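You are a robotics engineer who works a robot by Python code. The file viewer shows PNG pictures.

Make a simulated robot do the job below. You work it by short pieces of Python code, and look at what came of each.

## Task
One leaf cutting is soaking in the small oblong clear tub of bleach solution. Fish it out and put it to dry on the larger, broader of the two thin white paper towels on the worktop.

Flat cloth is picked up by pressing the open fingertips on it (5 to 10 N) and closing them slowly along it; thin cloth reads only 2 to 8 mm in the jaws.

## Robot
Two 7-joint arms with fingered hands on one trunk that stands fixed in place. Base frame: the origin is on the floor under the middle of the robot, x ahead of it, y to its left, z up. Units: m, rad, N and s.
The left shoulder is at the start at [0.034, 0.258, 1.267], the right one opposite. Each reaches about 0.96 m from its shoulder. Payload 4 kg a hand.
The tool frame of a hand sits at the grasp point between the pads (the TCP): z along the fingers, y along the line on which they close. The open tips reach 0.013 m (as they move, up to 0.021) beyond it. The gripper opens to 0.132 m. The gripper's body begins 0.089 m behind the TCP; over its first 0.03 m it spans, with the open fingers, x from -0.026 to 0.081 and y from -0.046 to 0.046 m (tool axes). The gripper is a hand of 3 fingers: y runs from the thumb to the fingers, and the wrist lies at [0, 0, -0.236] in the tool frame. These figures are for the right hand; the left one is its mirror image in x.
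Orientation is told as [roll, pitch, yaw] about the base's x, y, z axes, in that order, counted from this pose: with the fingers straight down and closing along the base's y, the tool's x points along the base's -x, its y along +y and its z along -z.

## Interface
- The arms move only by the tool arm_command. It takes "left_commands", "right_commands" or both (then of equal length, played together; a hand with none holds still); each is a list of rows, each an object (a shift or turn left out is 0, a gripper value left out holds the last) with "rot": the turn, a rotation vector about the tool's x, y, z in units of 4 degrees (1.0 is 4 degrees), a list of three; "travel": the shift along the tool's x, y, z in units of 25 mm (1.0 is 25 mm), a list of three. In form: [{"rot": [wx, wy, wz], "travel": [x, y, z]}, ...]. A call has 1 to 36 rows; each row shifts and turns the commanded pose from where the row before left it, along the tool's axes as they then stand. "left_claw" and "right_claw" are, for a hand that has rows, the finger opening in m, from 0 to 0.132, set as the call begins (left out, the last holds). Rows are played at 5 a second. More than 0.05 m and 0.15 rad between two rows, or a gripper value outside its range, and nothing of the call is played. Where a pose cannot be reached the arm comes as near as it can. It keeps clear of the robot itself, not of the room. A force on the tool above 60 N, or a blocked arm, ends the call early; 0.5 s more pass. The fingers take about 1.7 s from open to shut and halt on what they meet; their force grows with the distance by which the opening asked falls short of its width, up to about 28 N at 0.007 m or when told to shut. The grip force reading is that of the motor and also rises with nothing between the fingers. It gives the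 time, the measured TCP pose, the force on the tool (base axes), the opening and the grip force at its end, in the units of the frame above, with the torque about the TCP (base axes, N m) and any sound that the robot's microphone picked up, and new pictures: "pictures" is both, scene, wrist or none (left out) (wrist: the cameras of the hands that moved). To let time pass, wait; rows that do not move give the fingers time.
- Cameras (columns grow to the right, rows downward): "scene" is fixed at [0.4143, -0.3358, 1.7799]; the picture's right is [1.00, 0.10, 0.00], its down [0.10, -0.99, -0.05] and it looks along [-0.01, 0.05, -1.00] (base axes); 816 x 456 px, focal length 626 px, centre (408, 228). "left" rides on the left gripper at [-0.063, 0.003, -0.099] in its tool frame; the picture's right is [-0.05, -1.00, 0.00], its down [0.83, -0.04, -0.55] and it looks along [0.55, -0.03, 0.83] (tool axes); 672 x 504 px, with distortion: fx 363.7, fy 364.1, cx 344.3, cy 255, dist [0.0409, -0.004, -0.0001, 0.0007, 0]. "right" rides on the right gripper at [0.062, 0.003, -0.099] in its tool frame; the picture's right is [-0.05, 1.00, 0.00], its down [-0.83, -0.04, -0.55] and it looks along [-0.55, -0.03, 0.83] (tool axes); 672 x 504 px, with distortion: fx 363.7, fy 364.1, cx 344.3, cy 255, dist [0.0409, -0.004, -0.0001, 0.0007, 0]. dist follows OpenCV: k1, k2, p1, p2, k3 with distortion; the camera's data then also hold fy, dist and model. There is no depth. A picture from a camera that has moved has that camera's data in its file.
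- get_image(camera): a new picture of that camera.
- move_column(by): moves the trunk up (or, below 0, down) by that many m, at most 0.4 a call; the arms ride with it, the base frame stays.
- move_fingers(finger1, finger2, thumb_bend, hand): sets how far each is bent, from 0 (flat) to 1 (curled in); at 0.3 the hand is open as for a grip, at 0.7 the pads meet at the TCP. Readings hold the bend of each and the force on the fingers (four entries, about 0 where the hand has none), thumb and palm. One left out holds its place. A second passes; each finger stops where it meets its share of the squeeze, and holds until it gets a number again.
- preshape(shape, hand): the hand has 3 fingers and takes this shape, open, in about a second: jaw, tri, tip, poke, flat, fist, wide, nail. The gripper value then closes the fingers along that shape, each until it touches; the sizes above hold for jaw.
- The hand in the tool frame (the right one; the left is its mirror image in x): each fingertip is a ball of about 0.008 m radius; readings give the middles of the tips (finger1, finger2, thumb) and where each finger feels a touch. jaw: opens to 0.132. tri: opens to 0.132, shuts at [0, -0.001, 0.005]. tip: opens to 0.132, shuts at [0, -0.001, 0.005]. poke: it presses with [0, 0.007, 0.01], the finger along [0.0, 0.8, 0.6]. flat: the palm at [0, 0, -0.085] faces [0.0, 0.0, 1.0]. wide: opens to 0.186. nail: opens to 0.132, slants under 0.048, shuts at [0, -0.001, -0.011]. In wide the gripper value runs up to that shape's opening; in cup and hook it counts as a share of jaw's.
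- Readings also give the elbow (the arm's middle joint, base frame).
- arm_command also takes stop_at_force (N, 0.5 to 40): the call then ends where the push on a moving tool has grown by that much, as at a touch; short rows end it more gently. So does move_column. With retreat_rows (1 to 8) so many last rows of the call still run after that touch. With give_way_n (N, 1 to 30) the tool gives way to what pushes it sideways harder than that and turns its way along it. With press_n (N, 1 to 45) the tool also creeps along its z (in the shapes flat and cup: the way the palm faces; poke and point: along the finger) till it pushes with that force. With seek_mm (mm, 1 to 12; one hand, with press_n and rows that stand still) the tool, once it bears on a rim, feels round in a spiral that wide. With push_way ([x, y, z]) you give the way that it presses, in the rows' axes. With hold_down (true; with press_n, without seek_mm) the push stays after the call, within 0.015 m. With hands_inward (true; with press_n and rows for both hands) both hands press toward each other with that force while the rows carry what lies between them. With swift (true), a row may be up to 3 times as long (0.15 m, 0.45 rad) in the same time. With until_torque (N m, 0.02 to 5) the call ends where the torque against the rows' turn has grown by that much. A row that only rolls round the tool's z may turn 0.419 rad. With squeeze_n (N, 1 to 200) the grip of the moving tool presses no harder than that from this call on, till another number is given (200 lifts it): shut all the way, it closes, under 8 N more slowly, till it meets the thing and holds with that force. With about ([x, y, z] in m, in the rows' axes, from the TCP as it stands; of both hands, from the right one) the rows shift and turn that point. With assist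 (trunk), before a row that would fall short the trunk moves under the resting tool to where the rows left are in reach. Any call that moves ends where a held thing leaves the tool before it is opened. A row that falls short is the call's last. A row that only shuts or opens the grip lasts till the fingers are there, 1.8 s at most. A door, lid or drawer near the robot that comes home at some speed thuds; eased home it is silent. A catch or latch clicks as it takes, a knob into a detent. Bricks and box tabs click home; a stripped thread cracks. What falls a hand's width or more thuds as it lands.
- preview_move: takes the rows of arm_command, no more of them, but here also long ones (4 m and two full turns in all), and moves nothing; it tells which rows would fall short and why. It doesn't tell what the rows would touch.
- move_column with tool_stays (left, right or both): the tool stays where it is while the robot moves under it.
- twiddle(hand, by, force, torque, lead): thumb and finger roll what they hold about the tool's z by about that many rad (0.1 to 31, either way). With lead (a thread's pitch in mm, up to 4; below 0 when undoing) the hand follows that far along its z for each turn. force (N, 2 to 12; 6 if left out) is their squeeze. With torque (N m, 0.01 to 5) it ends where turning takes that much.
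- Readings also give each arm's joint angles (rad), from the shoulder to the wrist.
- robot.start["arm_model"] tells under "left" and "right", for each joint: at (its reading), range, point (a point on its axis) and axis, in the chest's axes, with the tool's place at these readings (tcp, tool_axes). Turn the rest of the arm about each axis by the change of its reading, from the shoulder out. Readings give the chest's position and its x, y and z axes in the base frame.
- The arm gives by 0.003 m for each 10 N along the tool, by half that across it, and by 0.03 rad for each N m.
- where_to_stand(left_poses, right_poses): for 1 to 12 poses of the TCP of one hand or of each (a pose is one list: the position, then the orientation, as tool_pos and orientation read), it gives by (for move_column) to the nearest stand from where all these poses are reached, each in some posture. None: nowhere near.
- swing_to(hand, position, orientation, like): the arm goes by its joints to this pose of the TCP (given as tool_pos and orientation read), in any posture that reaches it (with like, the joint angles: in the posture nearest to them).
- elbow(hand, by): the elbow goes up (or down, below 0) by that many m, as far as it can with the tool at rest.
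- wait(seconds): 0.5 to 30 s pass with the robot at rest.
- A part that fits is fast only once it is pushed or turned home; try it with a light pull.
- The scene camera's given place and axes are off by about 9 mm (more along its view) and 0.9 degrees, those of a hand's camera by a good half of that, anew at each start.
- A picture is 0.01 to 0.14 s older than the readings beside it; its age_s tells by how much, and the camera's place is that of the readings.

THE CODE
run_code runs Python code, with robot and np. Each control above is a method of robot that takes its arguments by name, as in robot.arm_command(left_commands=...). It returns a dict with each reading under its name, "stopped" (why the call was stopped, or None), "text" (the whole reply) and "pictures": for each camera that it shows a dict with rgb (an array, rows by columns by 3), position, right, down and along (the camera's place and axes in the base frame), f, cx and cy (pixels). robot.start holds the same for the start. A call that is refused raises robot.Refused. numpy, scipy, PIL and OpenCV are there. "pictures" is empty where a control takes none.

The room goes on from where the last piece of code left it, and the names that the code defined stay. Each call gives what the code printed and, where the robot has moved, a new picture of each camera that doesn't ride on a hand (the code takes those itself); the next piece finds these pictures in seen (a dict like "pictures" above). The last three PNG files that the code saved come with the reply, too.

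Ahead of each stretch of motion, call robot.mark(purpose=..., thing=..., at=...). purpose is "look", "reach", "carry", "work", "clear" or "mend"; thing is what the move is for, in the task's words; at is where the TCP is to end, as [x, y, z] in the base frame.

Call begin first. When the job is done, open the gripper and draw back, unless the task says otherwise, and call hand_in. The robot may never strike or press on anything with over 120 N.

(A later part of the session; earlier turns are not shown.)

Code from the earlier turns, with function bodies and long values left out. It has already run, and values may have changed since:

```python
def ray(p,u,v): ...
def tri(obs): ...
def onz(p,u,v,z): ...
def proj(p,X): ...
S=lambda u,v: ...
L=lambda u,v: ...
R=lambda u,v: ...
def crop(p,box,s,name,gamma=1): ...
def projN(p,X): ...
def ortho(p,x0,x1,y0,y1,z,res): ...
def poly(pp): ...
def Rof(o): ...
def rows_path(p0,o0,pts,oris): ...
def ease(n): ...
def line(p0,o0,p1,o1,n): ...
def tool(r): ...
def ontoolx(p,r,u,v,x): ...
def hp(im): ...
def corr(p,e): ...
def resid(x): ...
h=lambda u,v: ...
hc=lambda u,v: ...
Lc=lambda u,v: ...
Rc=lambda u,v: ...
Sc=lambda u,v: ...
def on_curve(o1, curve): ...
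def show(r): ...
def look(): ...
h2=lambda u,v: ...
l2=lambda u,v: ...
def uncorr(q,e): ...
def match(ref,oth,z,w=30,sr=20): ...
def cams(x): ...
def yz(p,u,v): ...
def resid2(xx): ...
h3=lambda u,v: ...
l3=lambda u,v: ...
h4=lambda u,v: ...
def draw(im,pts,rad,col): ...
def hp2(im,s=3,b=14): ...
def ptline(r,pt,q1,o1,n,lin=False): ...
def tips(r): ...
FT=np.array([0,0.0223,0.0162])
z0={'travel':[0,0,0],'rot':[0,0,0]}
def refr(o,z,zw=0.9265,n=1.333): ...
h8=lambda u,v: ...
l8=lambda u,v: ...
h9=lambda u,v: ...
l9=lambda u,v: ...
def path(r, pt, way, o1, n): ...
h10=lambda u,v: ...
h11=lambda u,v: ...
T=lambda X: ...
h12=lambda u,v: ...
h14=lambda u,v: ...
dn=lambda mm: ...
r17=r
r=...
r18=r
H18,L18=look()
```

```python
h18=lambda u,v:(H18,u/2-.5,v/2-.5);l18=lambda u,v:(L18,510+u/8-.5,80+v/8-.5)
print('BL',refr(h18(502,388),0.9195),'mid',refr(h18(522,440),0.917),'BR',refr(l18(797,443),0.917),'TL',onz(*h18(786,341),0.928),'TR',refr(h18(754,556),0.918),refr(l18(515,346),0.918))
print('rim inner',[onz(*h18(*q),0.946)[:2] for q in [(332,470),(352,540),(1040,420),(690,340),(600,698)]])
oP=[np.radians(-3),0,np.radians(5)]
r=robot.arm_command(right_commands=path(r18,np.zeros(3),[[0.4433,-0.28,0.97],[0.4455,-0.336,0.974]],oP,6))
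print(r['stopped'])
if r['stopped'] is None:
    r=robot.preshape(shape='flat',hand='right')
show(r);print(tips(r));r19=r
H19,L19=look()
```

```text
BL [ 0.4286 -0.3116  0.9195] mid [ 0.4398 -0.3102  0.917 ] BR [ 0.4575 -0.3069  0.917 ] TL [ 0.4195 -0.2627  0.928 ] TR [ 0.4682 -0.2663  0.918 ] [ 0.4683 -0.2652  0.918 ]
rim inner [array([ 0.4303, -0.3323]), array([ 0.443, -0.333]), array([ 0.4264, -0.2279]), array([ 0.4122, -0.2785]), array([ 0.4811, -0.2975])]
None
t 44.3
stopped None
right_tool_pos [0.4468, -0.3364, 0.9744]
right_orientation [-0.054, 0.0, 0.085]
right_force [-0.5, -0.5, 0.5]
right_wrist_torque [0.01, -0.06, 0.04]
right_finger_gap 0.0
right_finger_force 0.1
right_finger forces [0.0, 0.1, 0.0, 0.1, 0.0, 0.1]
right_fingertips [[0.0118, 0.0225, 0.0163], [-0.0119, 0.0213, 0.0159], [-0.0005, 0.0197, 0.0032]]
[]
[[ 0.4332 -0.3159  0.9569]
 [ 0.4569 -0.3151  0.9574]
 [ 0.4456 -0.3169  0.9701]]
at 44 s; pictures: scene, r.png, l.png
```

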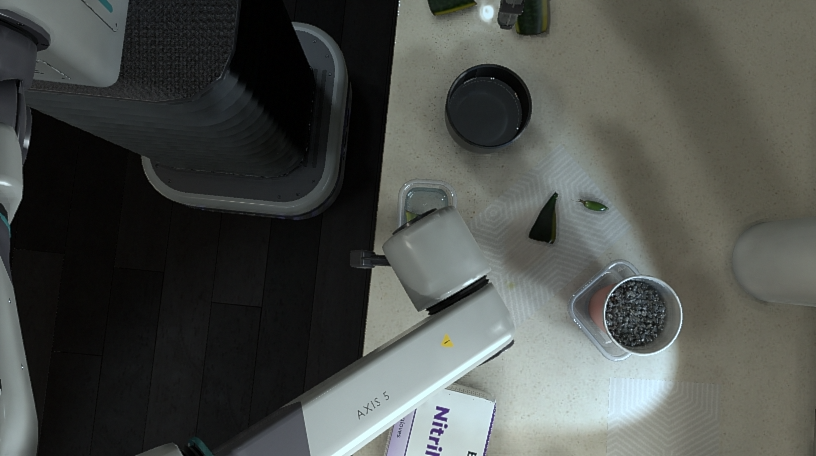

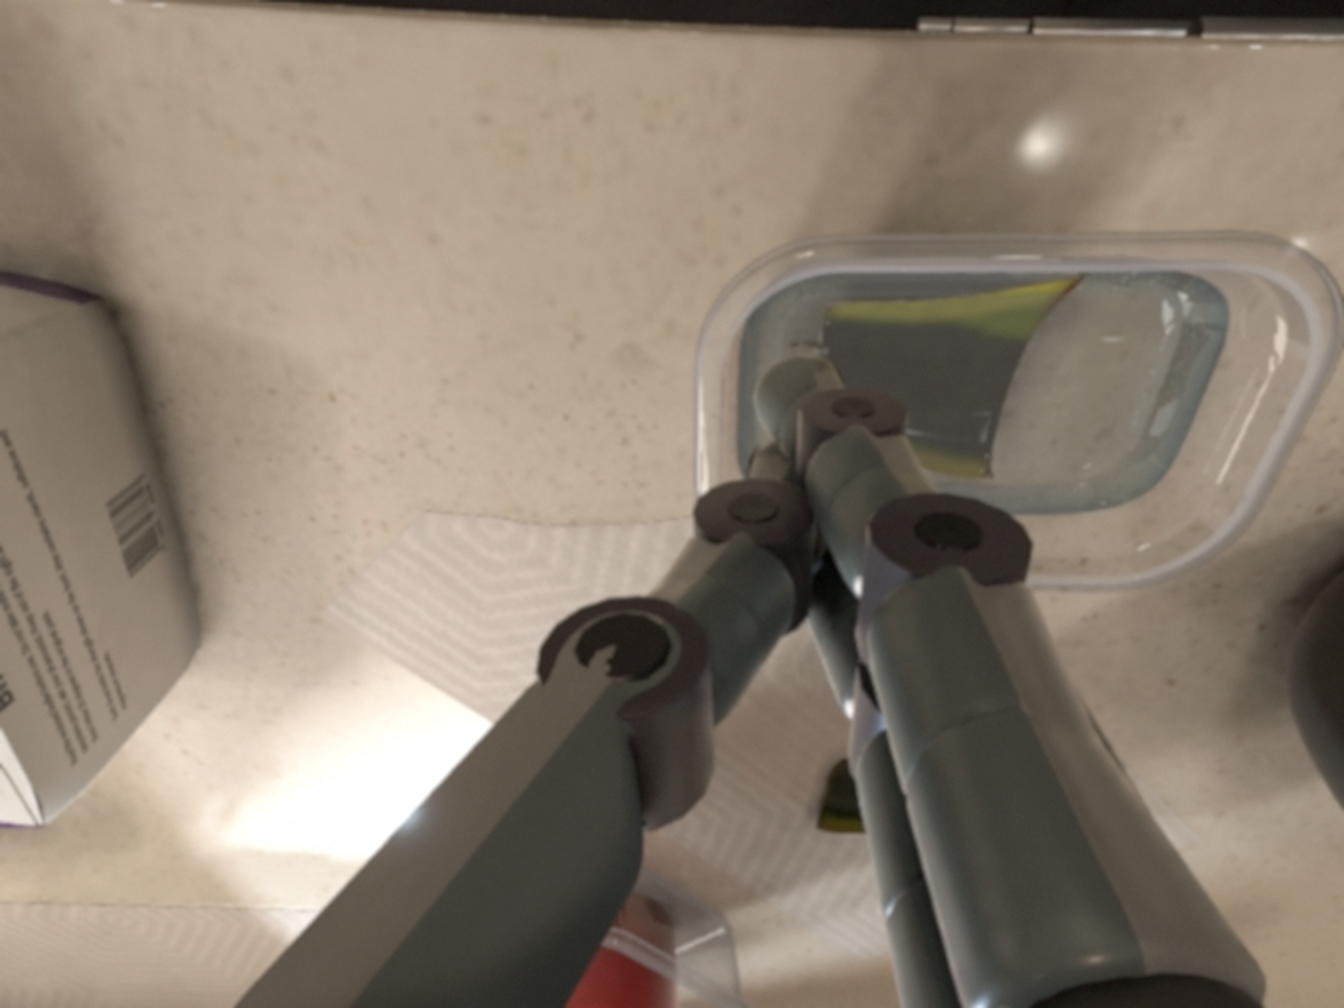

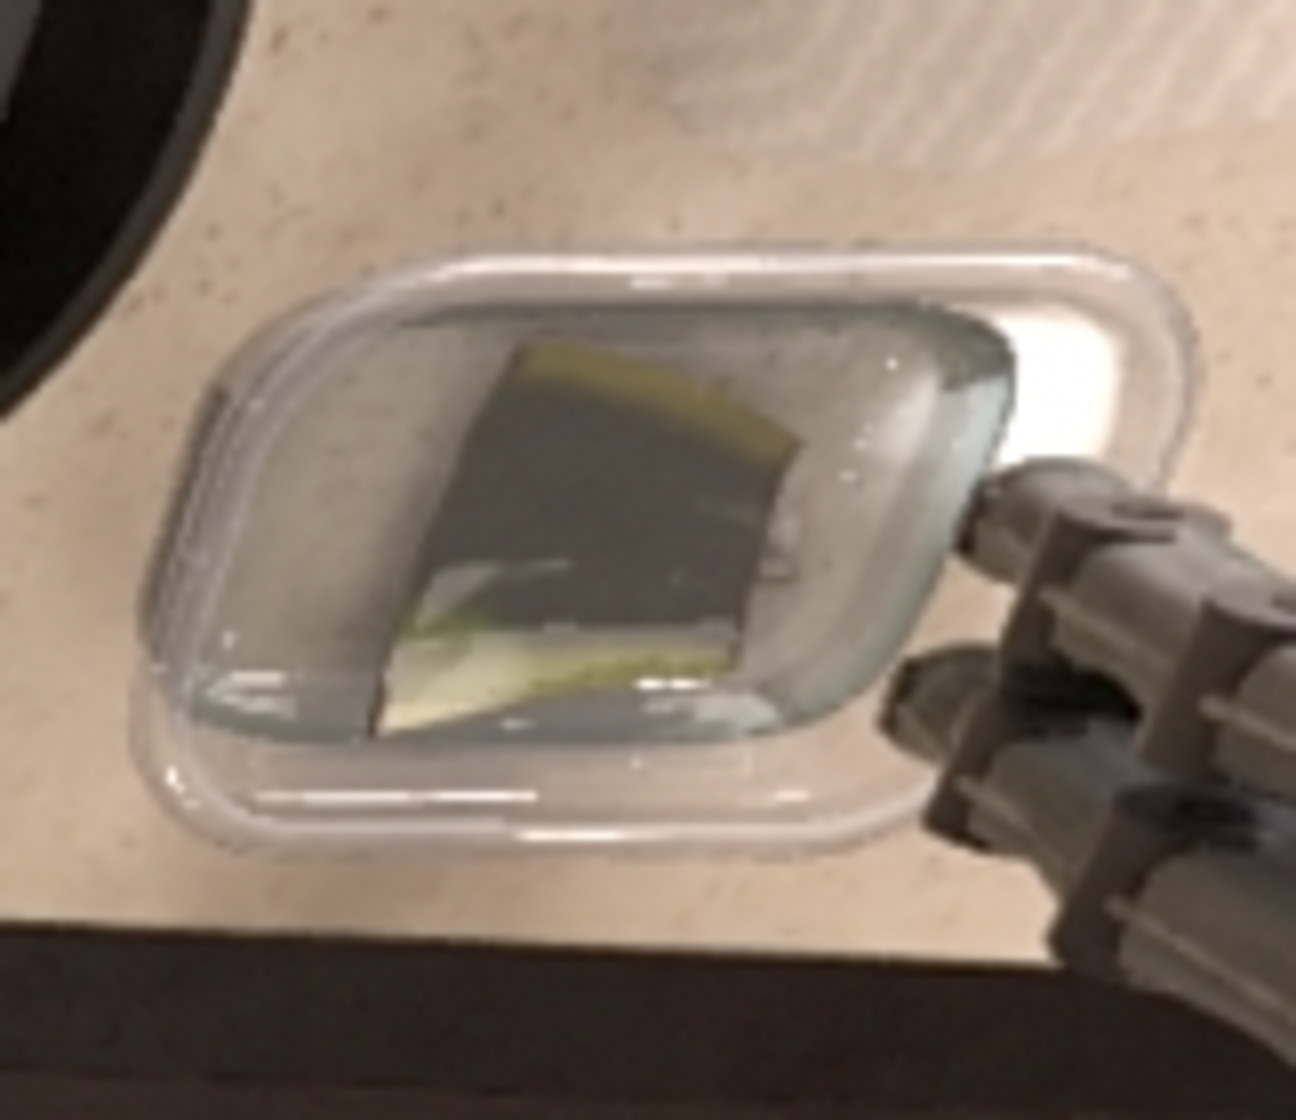

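```python
h19=lambda u,v:(H19,u/2-.5,v/2-.5);l19=lambda u,v:(L19,510+u/8-.5,80+v/8-.5)
def tri_r(obs):
    best=None
    for z in np.arange(0.905,0.935,0.0002):
        X=np.array([refr(o,z) for o in obs]);e=np.linalg.norm(X-X.mean(0),axis=1).max()
        if best is None or e<best[0]: best=(e,X.mean(0))
    return best[1],round(best[0],4)
print('TL',tri_r([h19(1084,277),l19(372,737)]),'TR',tri_r([h19(990,478),l19(518,345)]),'BL',tri_r([h19(829,305),l19(733,672)]),'BR',refr(l19(801,440),0.917))
print('rim inner',[onz(*h19(*q),0.946)[:2] for q in [(714,400),(712,470),(1295,380),(1255,470),(1000,268),(1100,576)]])
print('water',[onz(*h19(*q),0.9265)[:2] for q in [(739,400),(1210,390),(1060,514)]])
```

```text
TL (array([ 0.4176, -0.2625,  0.9282]), np.float64(0.0005)) TR (array([ 0.468 , -0.2653,  0.9186]), np.float64(0.0004)) BL (array([ 0.4269, -0.3104,  0.921 ]), np.float64(0.0006)) BR [ 0.4576 -0.3074  0.917 ]
rim inner [array([ 0.4387, -0.3335]), array([ 0.4548, -0.3331]), array([ 0.4297, -0.2277]), array([ 0.4486, -0.2261]), array([ 0.4114, -0.2851]), array([ 0.4769, -0.2461])]
water [array([ 0.4475, -0.3278]), array([ 0.4404, -0.2278]), array([ 0.4736, -0.2485])]
at 44 s; pictures: none, as the robot has not moved
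```

```python
oP=[np.radians(-6),0,np.radians(9)]
robot.mark(purpose='mend',thing='leaf cutting in the tub',at=(np.array([0.4445,-0.302,0.921])-Rof(oP)@FT).round(4).tolist())
r=robot.arm_command(right_commands=ptline(r19,FT,[0.4445,-0.3172,0.9275],oP,6),stop_at_force=3)
print(r['stopped'],tips(r),r['right_force'],r.get('right_touch'))
if r['stopped'] is None:
    r=robot.arm_command(right_commands=ptline(r,FT,[0.4445,-0.317,0.9165],oP,11,True),stop_at_force=2.0)
show(r);print(tips(r),r.get('right_touch'));r20=r
H20,L20=look()
```

```text
None [[ 0.4327 -0.3177  0.926 ]
 [ 0.4562 -0.3141  0.9262]
 [ 0.4444 -0.3169  0.941 ]] [-0.1, -0.7, 0.1] None
t 48.2
stopped stopped in row 8 (right hand): the force on the tool changed by as much as was asked; the commanded pose now lies on the row's line, as far along as the tool got
right_tool_pos [0.4477, -0.3372, 0.9397]
right_orientation [-0.103, -0.002, 0.152]
right_force [0.3, 0.7, -1.6]
right_wrist_torque [-0.02, 0.0, -0.03]
right_finger_gap 0.0
right_finger_force 0.0
right_finger forces [0.0, 0.0, 0.0, 0.0, 0.0, 0.0]
right_fingertips [[0.0121, 0.0239, 0.0164], [-0.0117, 0.0238, 0.0162], [0.0004, 0.0214, 0.0016]]
["right joints allow a turn about the tool's z of: [1.047, -5.061]", "stopped in row 8 (right hand): the force on the tool changed by as much as was asked; the commanded pose now lies on the row's line, as far along as the tool got"]
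[[ 0.4324 -0.3172  0.9209]
 [ 0.456  -0.3137  0.9212]
 [ 0.4441 -0.3164  0.9359]] None
at 48 s; pictures: scene, r.png, l.png
```

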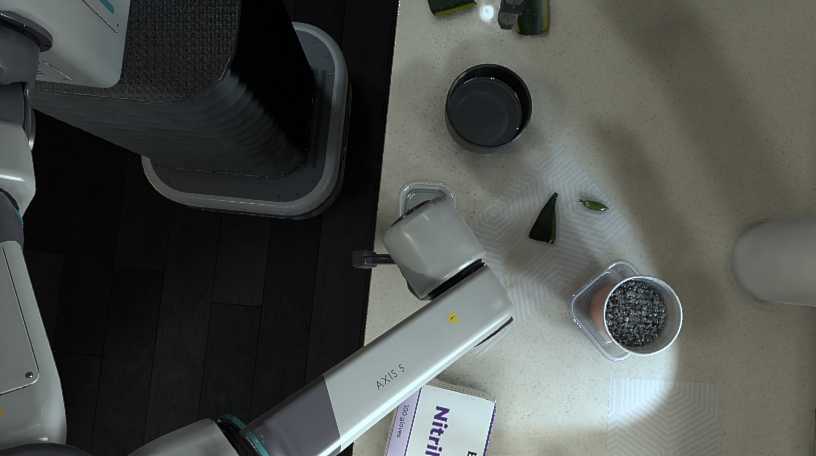

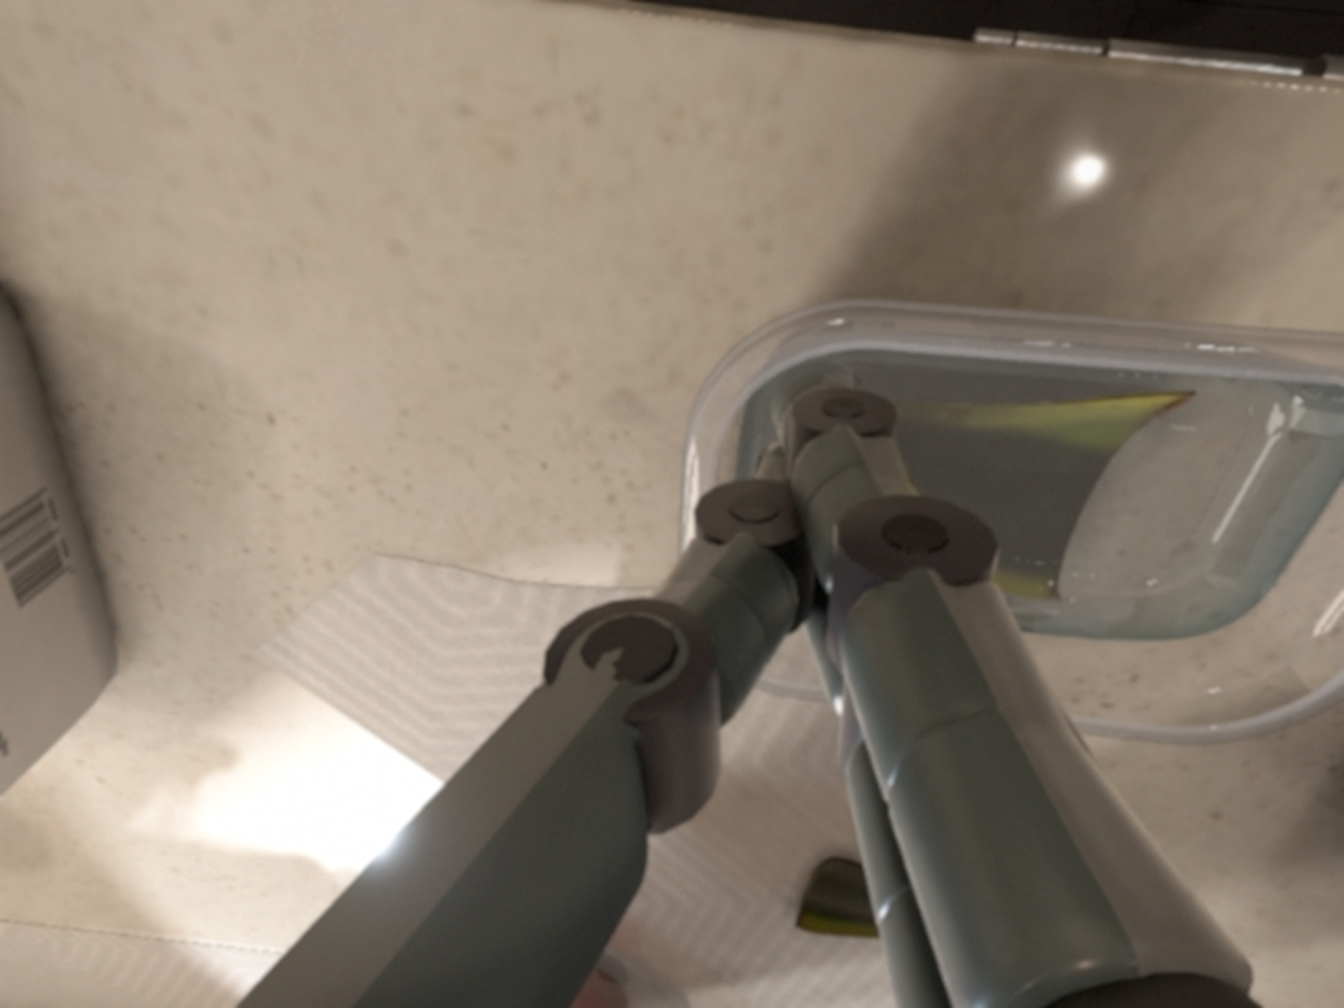

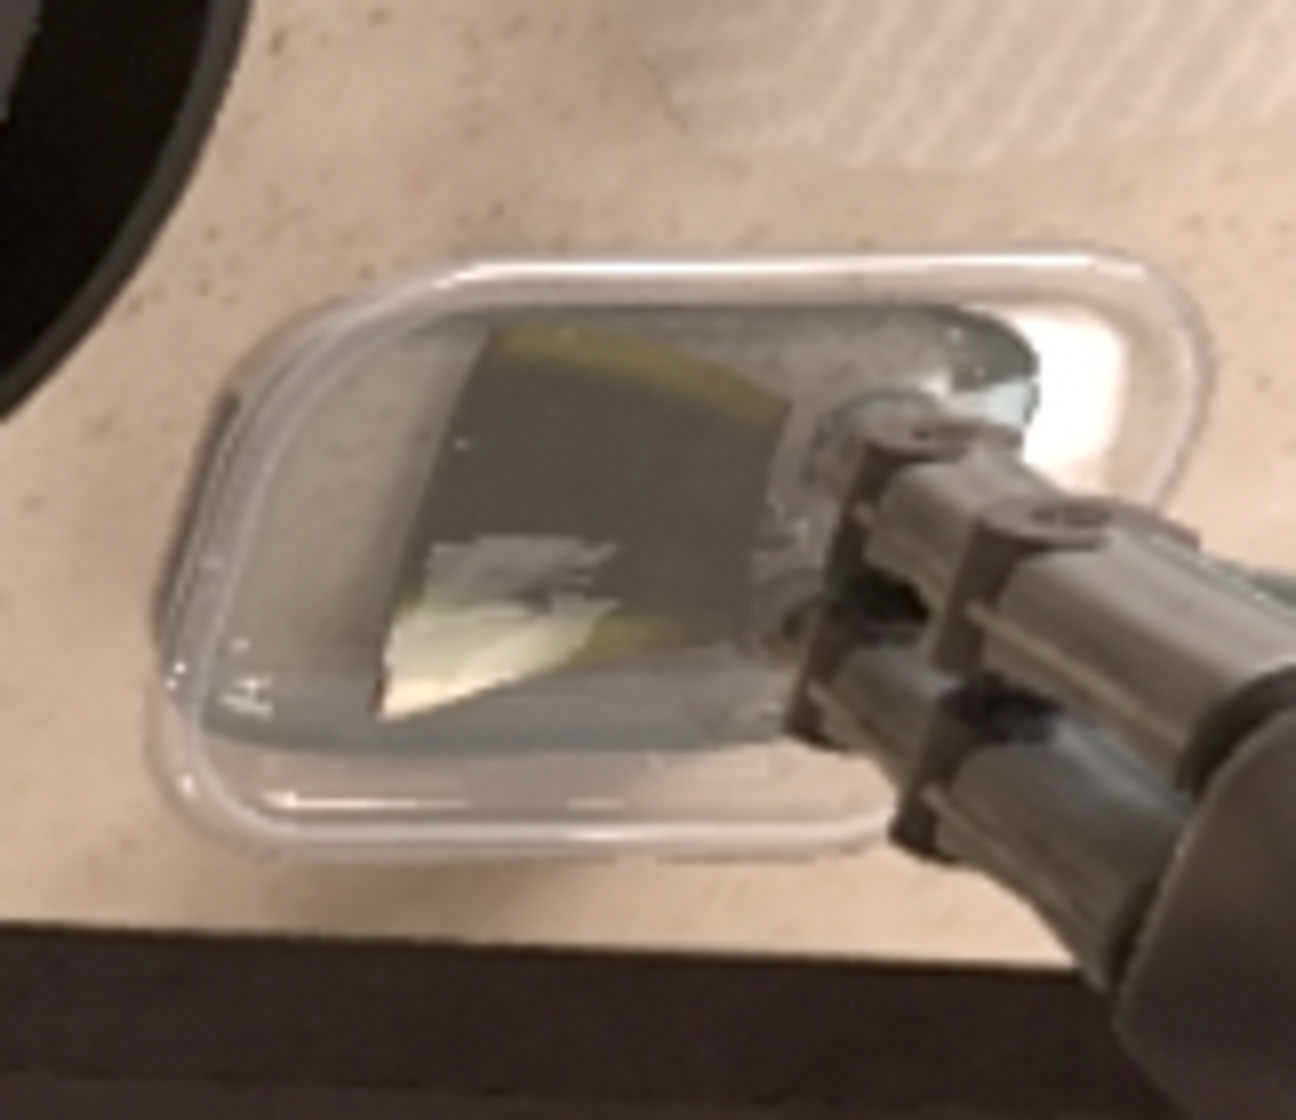

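```python
FT=np.array([0,0.0232,0.0163])
t_,R_=tool(r20);q=t_+R_@FT;print(q)
oP=np.array(r20['right_orientation']);oP[2]=np.radians(10)
r=robot.arm_command(right_commands=ptline(r20,FT,[q[0]-0.0005,q[1]+0.0118,0.922],oP,7))
show(r);print(tips(r),r.get('right_touch'));r21=r
H21,L21=look()
```

```text
[ 0.4445 -0.316   0.9211]
t 50.1
stopped None
right_tool_pos [0.4465, -0.3262, 0.9402]
right_orientation [-0.102, -0.001, 0.183]
right_force [0.4, -0.3, 0.4]
right_wrist_torque [0.0, 0.0, -0.02]
right_finger_gap 0.0
right_finger_force 0.1
right_finger forces [0.0, 0.0, 0.0, 0.0, 0.1, 0.1]
right_fingertips [[0.0124, 0.0243, 0.0163], [-0.0115, 0.0212, 0.0169], [0.0004, 0.0214, 0.0016]]
["right joints allow a turn about the tool's z of: [1.047, -5.061]"]
[[ 0.4302 -0.3063  0.9215]
 [ 0.4543 -0.3051  0.9212]
 [ 0.4423 -0.3055  0.9364]] None
at 50 s; pictures: scene, r.png, l.png
```

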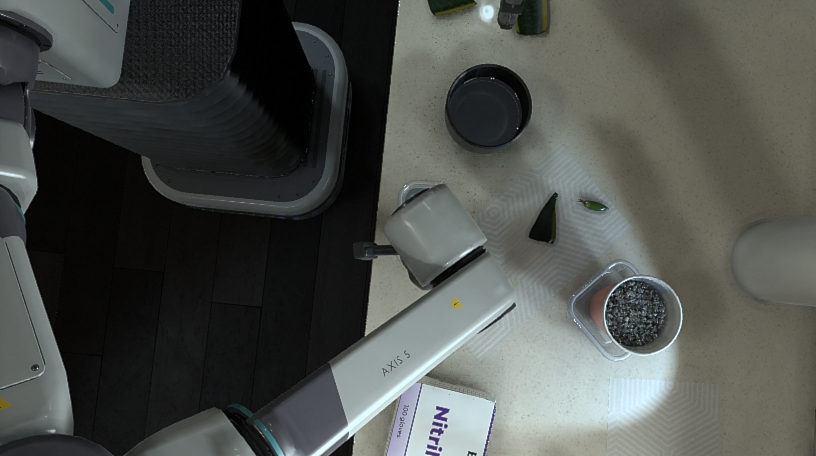

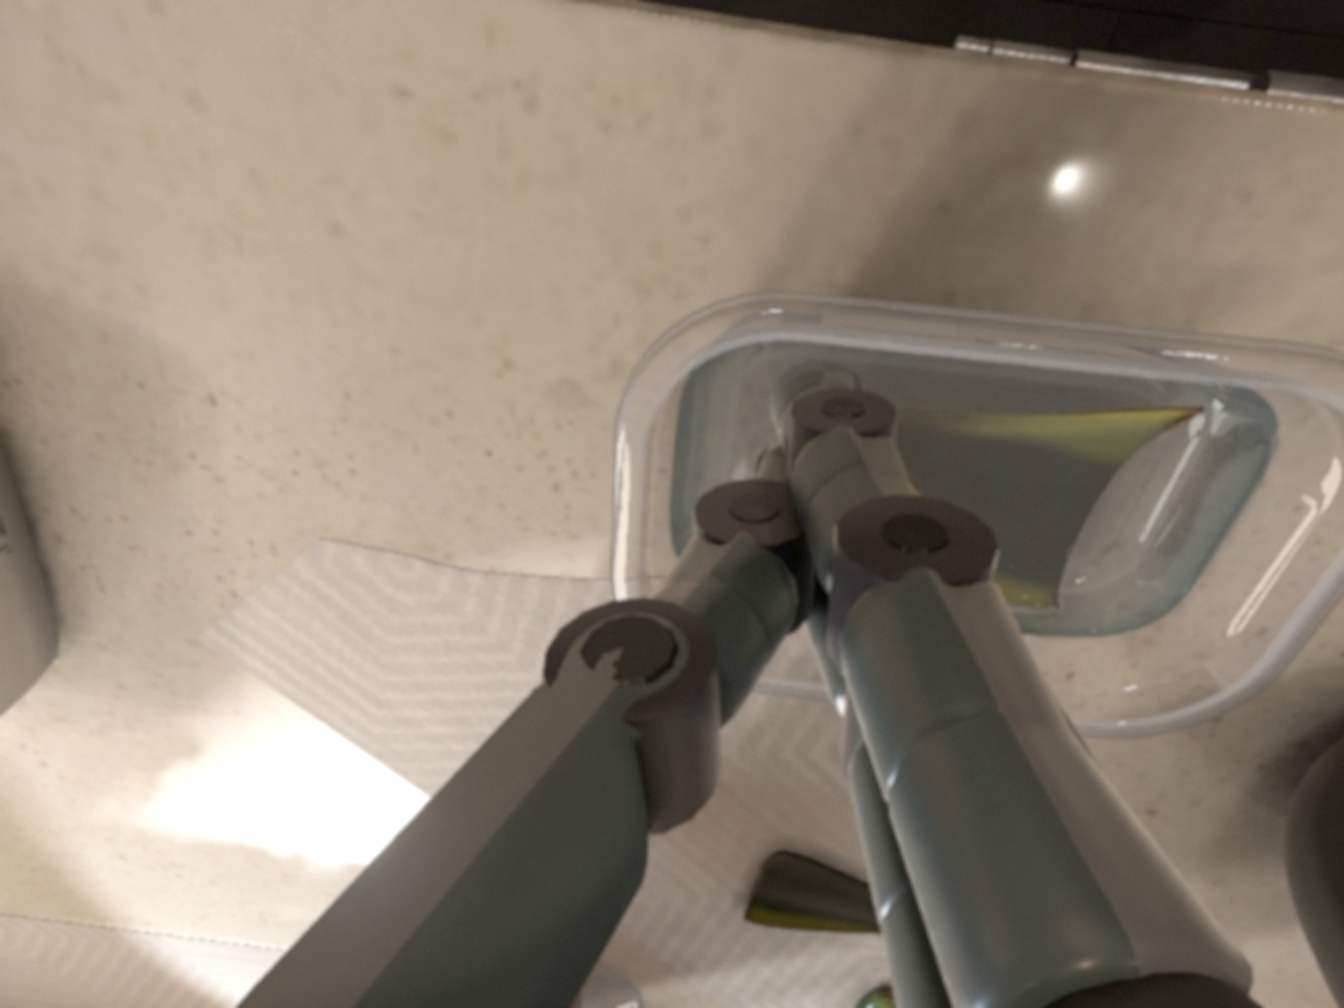

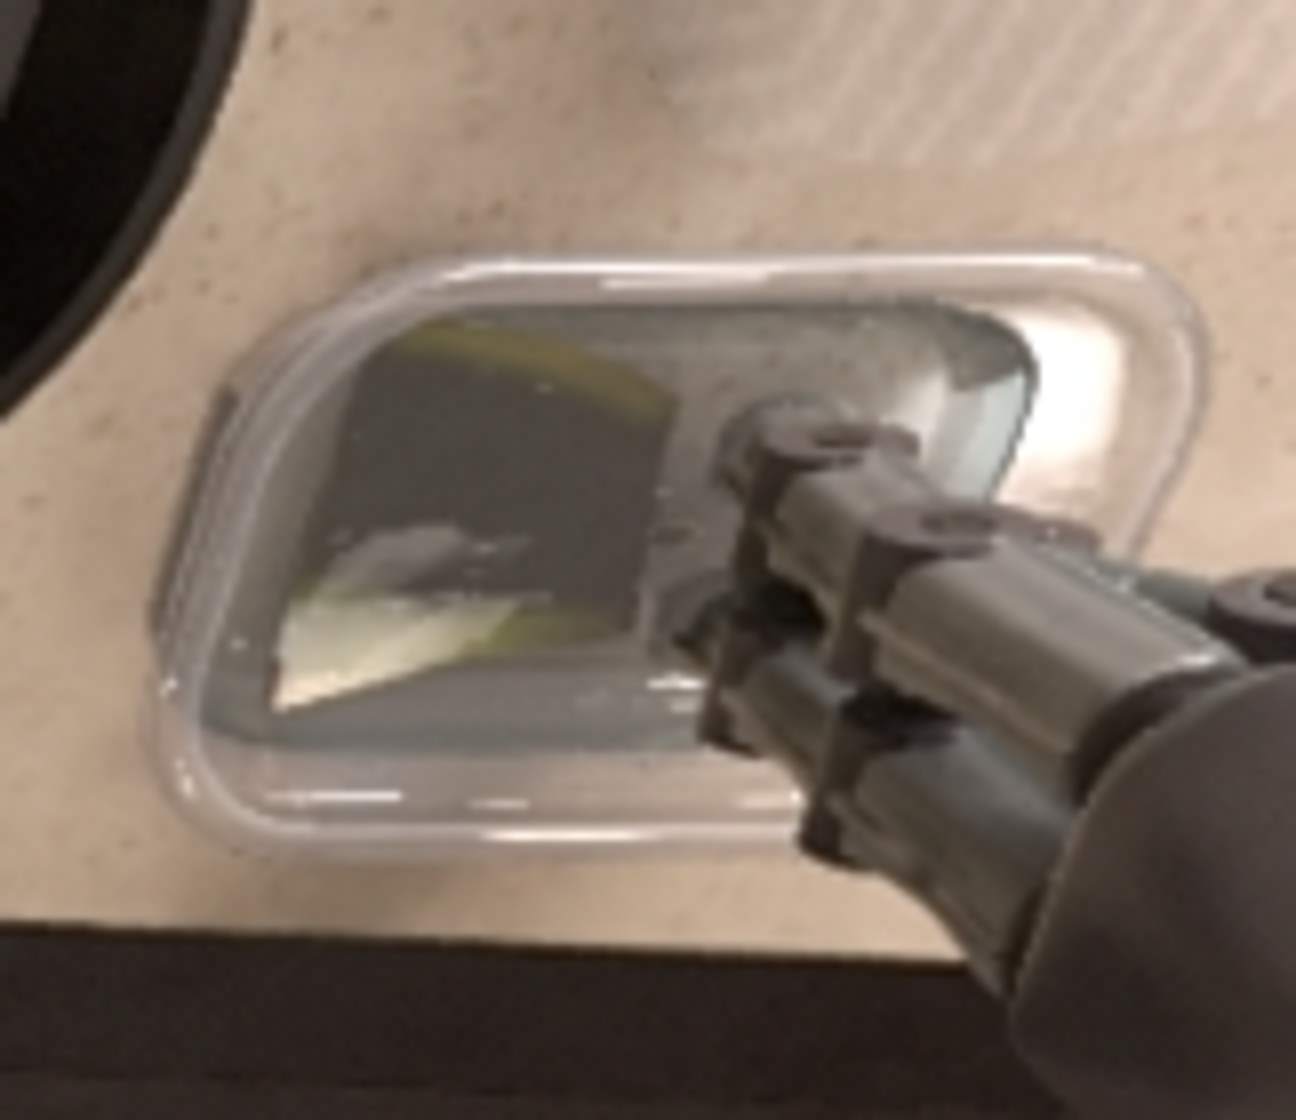

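```python
h21=lambda u,v:(H21,u/2-.5,v/2-.5);l21=lambda u,v:(L21,510+u/8-.5,80+v/8-.5)
print('TL',tri_r([h21(1204,408),l21(274,714)]),'TR',refr(h21(1059,609),0.9186),'BL',refr(l21(636,633),0.921),'BR',refr(l21(678,398),0.917))
oG=[0,0,np.radians(-3)]
TT=np.array([0,0.015,0.004])
robot.mark(purpose='reach',thing='leaf cutting in the tub',at=[0.438,-0.322,0.925])
t_,R_=tool(r21);q=t_+R_@TT
r=robot.arm_command(right_commands=path(r21,TT,[[q[0],q[1],0.955],[0.4385,-0.308,0.964]],oG,5))
r=robot.move_fingers(finger1=0.28,finger2=0.28,thumb_bend=0.05,hand='right')
print(r['right_fingertips'],r['right_bend'])
r=robot.wait(seconds=0.5)
show(r);print(tips(r),r['right_bend']);r22=r
H22,L22=look()
```

```text
TL (array([ 0.4202, -0.2473,  0.9292]), np.float64(0.001)) TR [ 0.4693 -0.2464  0.9186] BL [ 0.4322 -0.2956  0.921 ] BR [ 0.4623 -0.2894  0.917 ]
[[0.0113, 0.0224, 0.0166], [-0.0116, 0.0278, 0.0158], [-0.0001, 0.0067, 0.0083]] [0.56, 0.54, 0.26]
t 53.7
stopped None
right_tool_pos [0.4386, -0.3237, 0.9701]
right_orientation [-0.003, -0.004, -0.054]
right_force [-0.3, 0.5, -1.1]
right_wrist_torque [0.04, 0.02, 0.01]
right_finger_gap 0.0089
right_finger_force 0.1
right_finger forces [0.0, 0.0, 0.1, 0.0, 0.0, 0.1]
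right_fingertips [[0.0112, 0.0188, 0.0162], [-0.0122, 0.0302, 0.0156], [0.0004, -0.0021, 0.0105]]
[]
[[ 0.4285 -0.3044  0.9538]
 [ 0.4525 -0.2943  0.9545]
 [ 0.4381 -0.3258  0.9596]] [0.58, 0.52, 0.21]
at 54 s; pictures: scene, r.png, l.png
```

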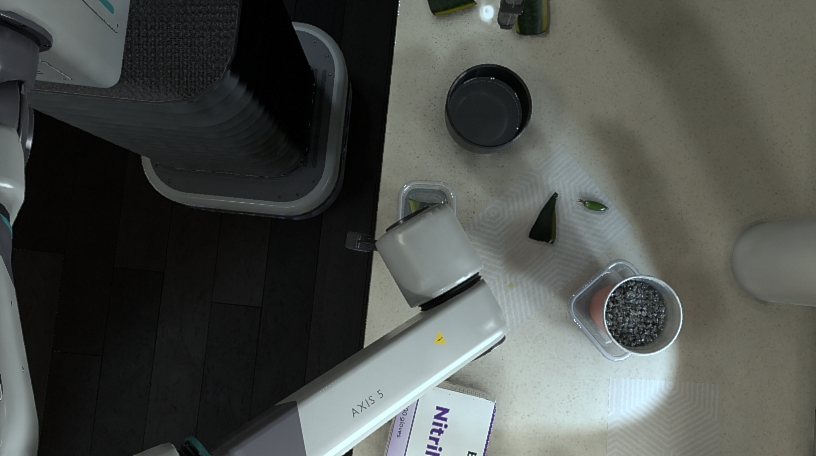

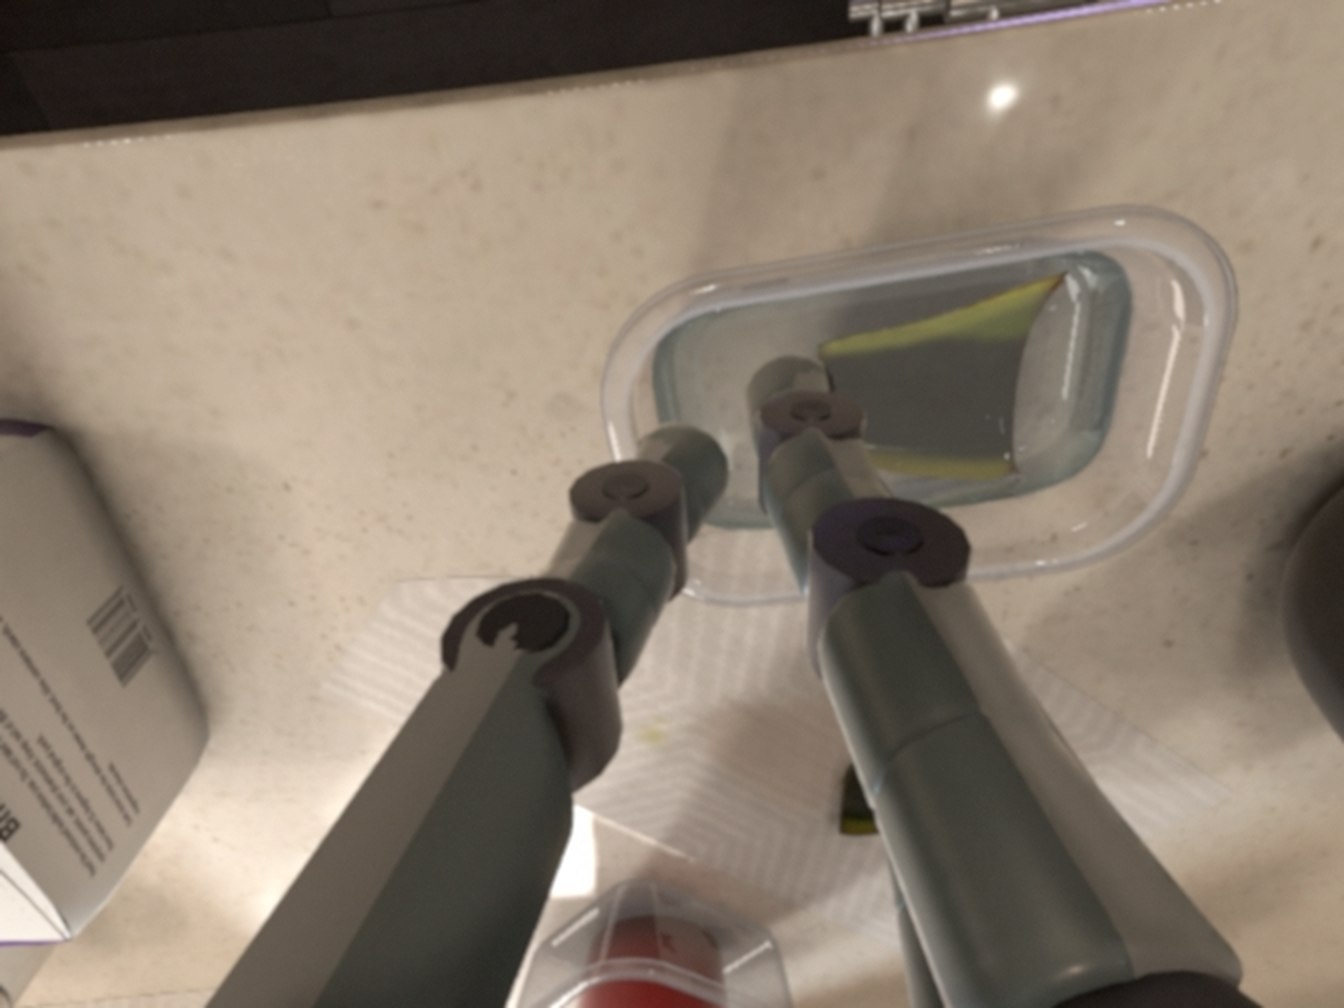

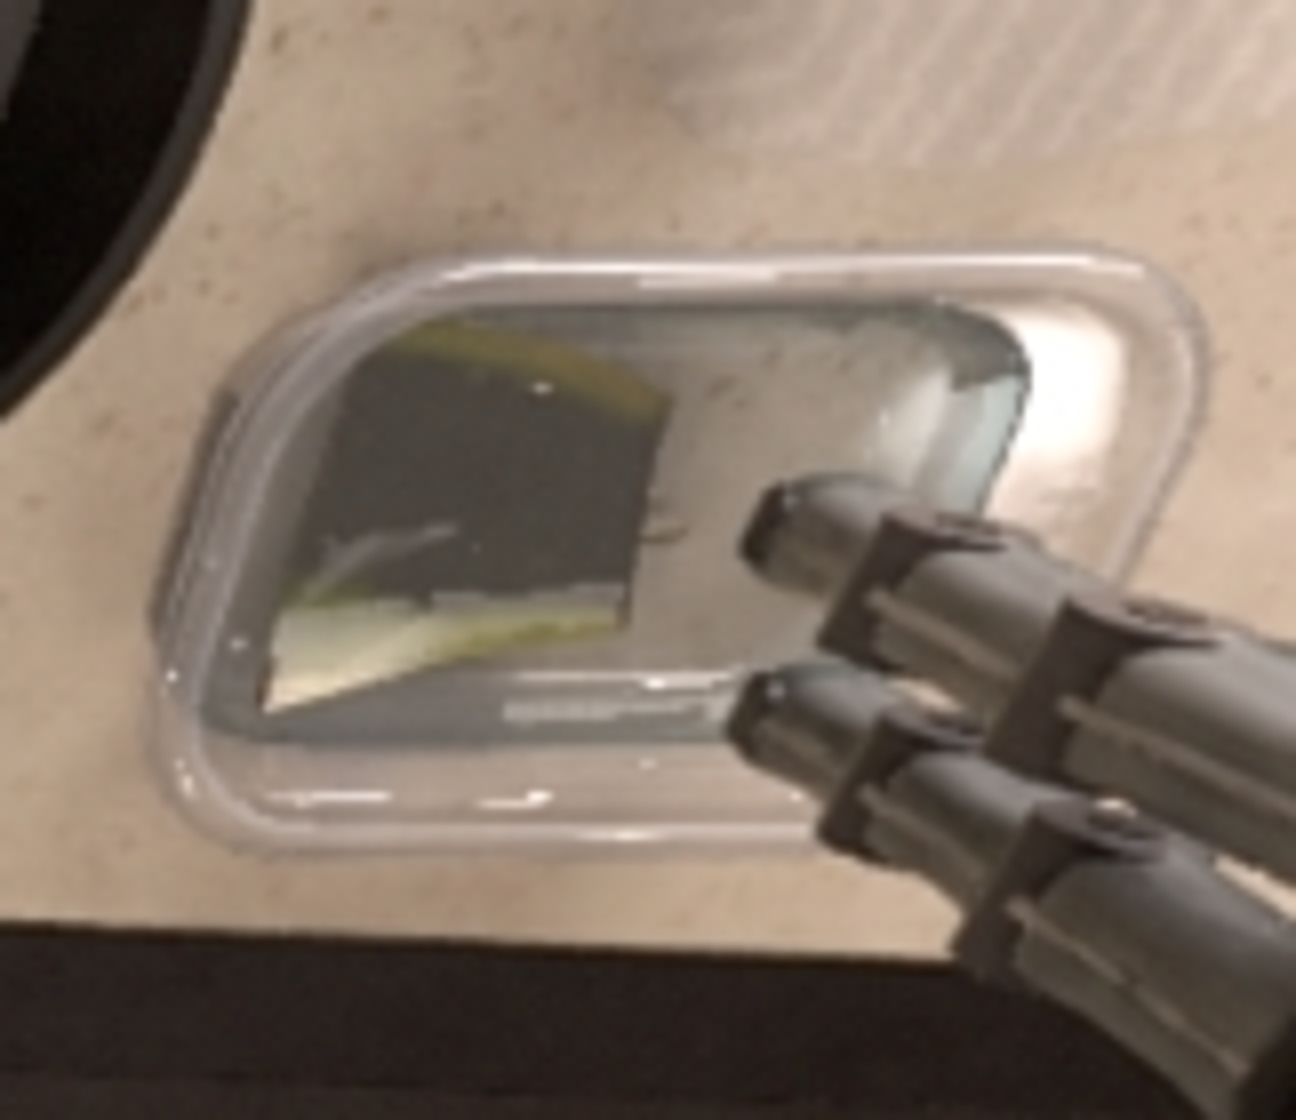

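```python
for i in range(2):
    r=robot.wait(seconds=0.5)
    print(r['t'],r['right_fingertips'],r['right_bend'],r['right_finger_force'])
r22=r
H22,L22=look()
```

```text
54.2 [[0.0125, 0.0141, 0.0141], [-0.012, 0.033, 0.0156], [0.0003, -0.0088, 0.0129]] [0.6, 0.51, 0.27] 0.8
54.7 [[0.0115, 0.0087, 0.0143], [-0.0119, 0.0349, 0.0159], [0.0, -0.0151, 0.0143]] [0.63, 0.5, 0.26] 0.9
at 56 s; pictures: scene, r.png, l.png
```

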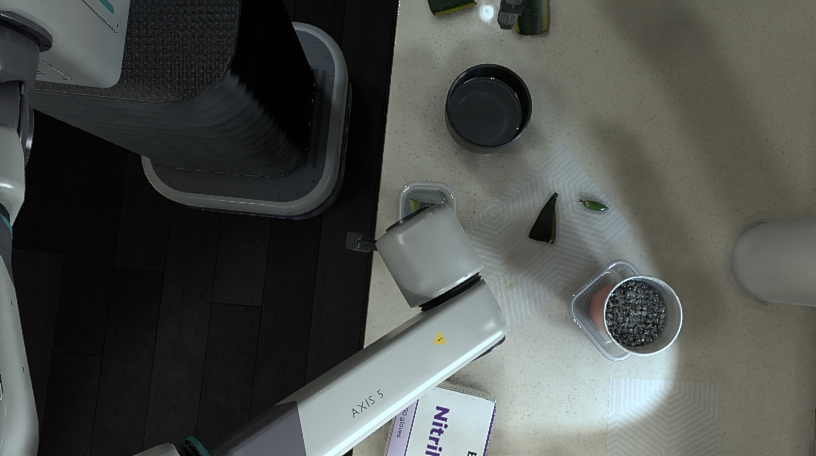

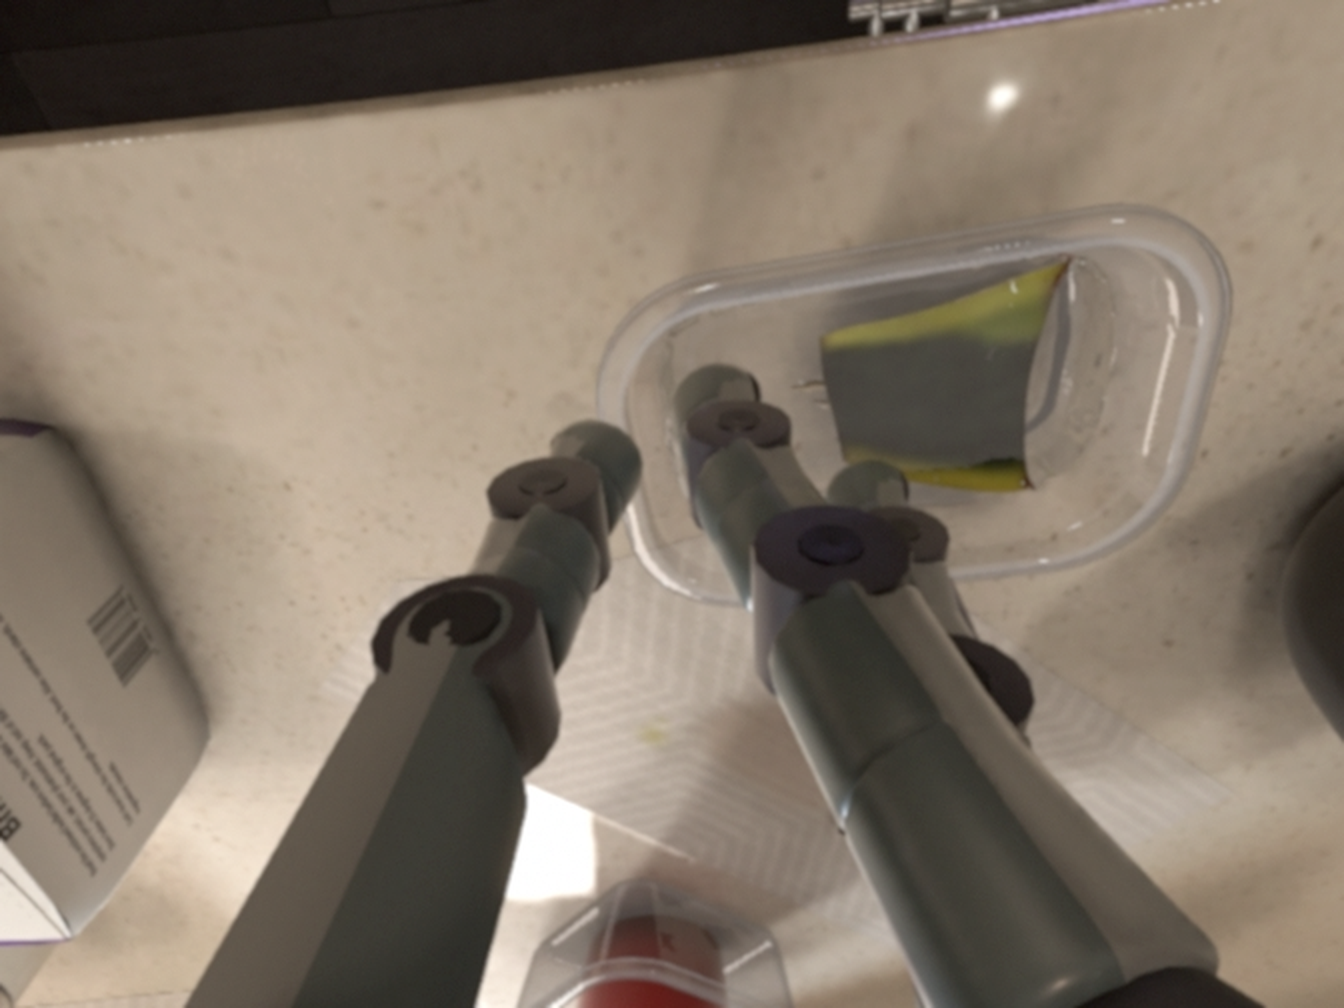

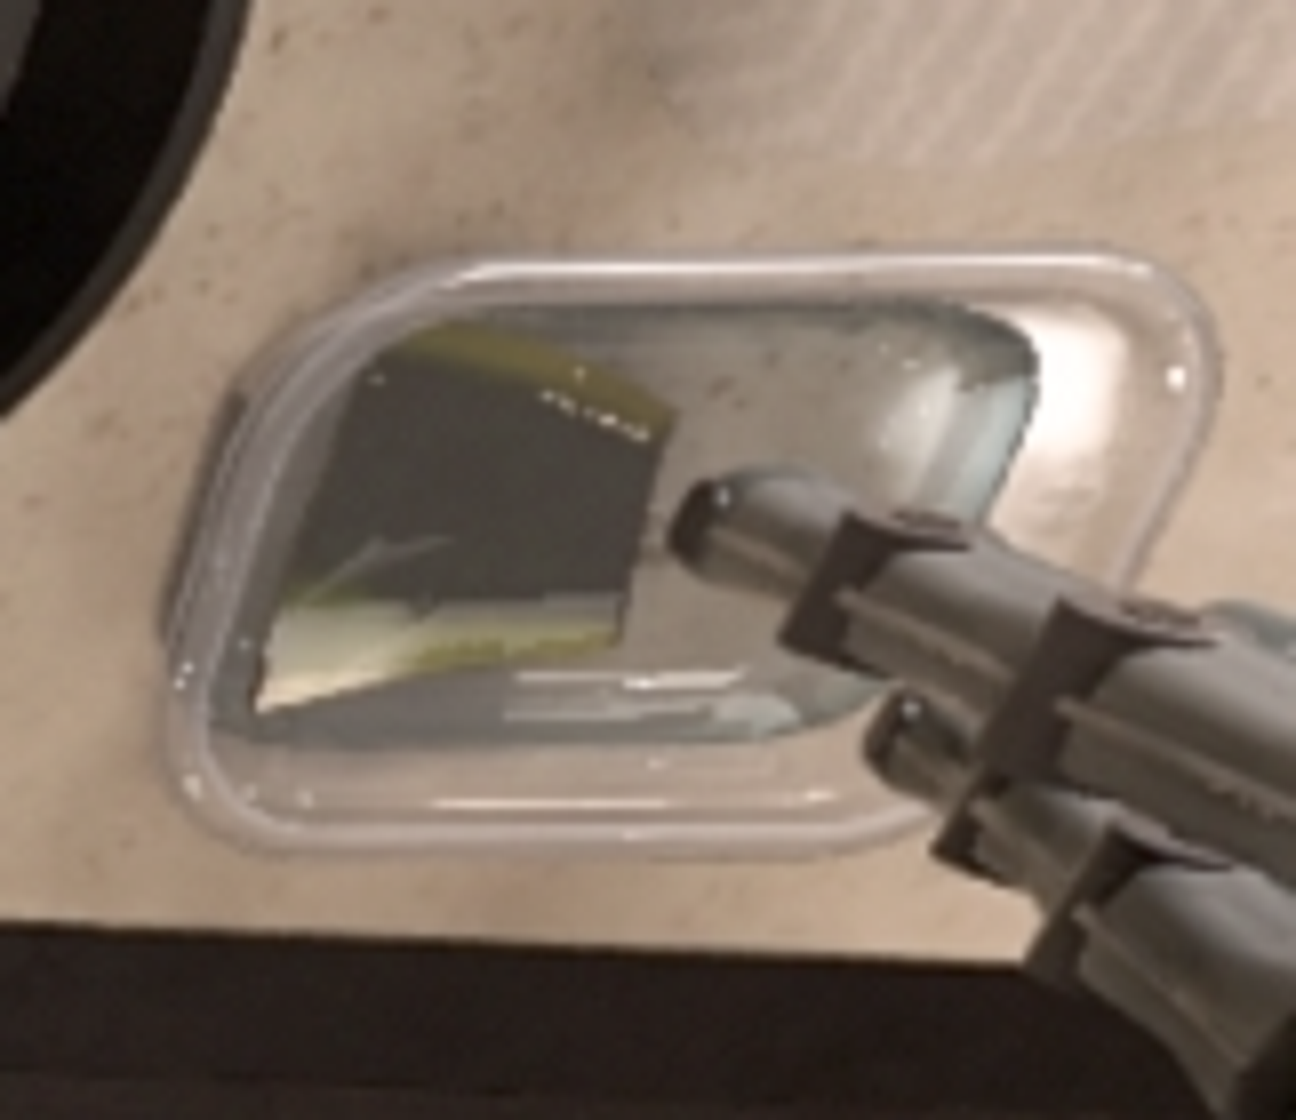

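```python
r=robot.move_fingers(finger1=0.45,finger2=0.45,hand='right')
print(r['t'],r['right_fingertips'],r['right_bend'],r['right_finger_force'],r['right_force'])
r=robot.arm_command(right_commands=line(r['right_tool_pos'],r['right_orientation'],[0.440,-0.275,0.978],oG,4))
show(r);print(tips(r),r['right_bend']);r23=r
H23,L23=look()
```

```text
56.9 [[0.0122, 0.0013, 0.0124], [-0.0114, 0.0448, 0.0155], [0.0003, -0.0473, 0.0147]] [0.68, 0.44, 0.3] 0.0 [-0.6, -1.2, 0.1]
t 58.2
stopped None
right_tool_pos [0.4378, -0.2732, 0.9776]
right_orientation [-0.003, -0.002, -0.054]
right_force [-0.1, -0.2, -0.1]
right_wrist_torque [-0.02, 0.04, 0.02]
right_finger_gap 0.0547
right_finger_force 0.0
right_finger forces [0.0, 0.0, 0.0, 0.0, 0.0, 0.0]
right_fingertips [[0.0118, 0.0024, 0.0119], [-0.0122, 0.0497, 0.0146], [0.0, -0.0665, 0.009]]
["right joints allow a turn about the tool's z of: [0.873, -5.411]"]
[[ 0.4262 -0.2702  0.9657]
 [ 0.4527 -0.2243  0.9629]
 [ 0.4342 -0.3396  0.9688]] [0.69, 0.41, 0.3]
at 58 s; pictures: scene, r.png, l.png
```

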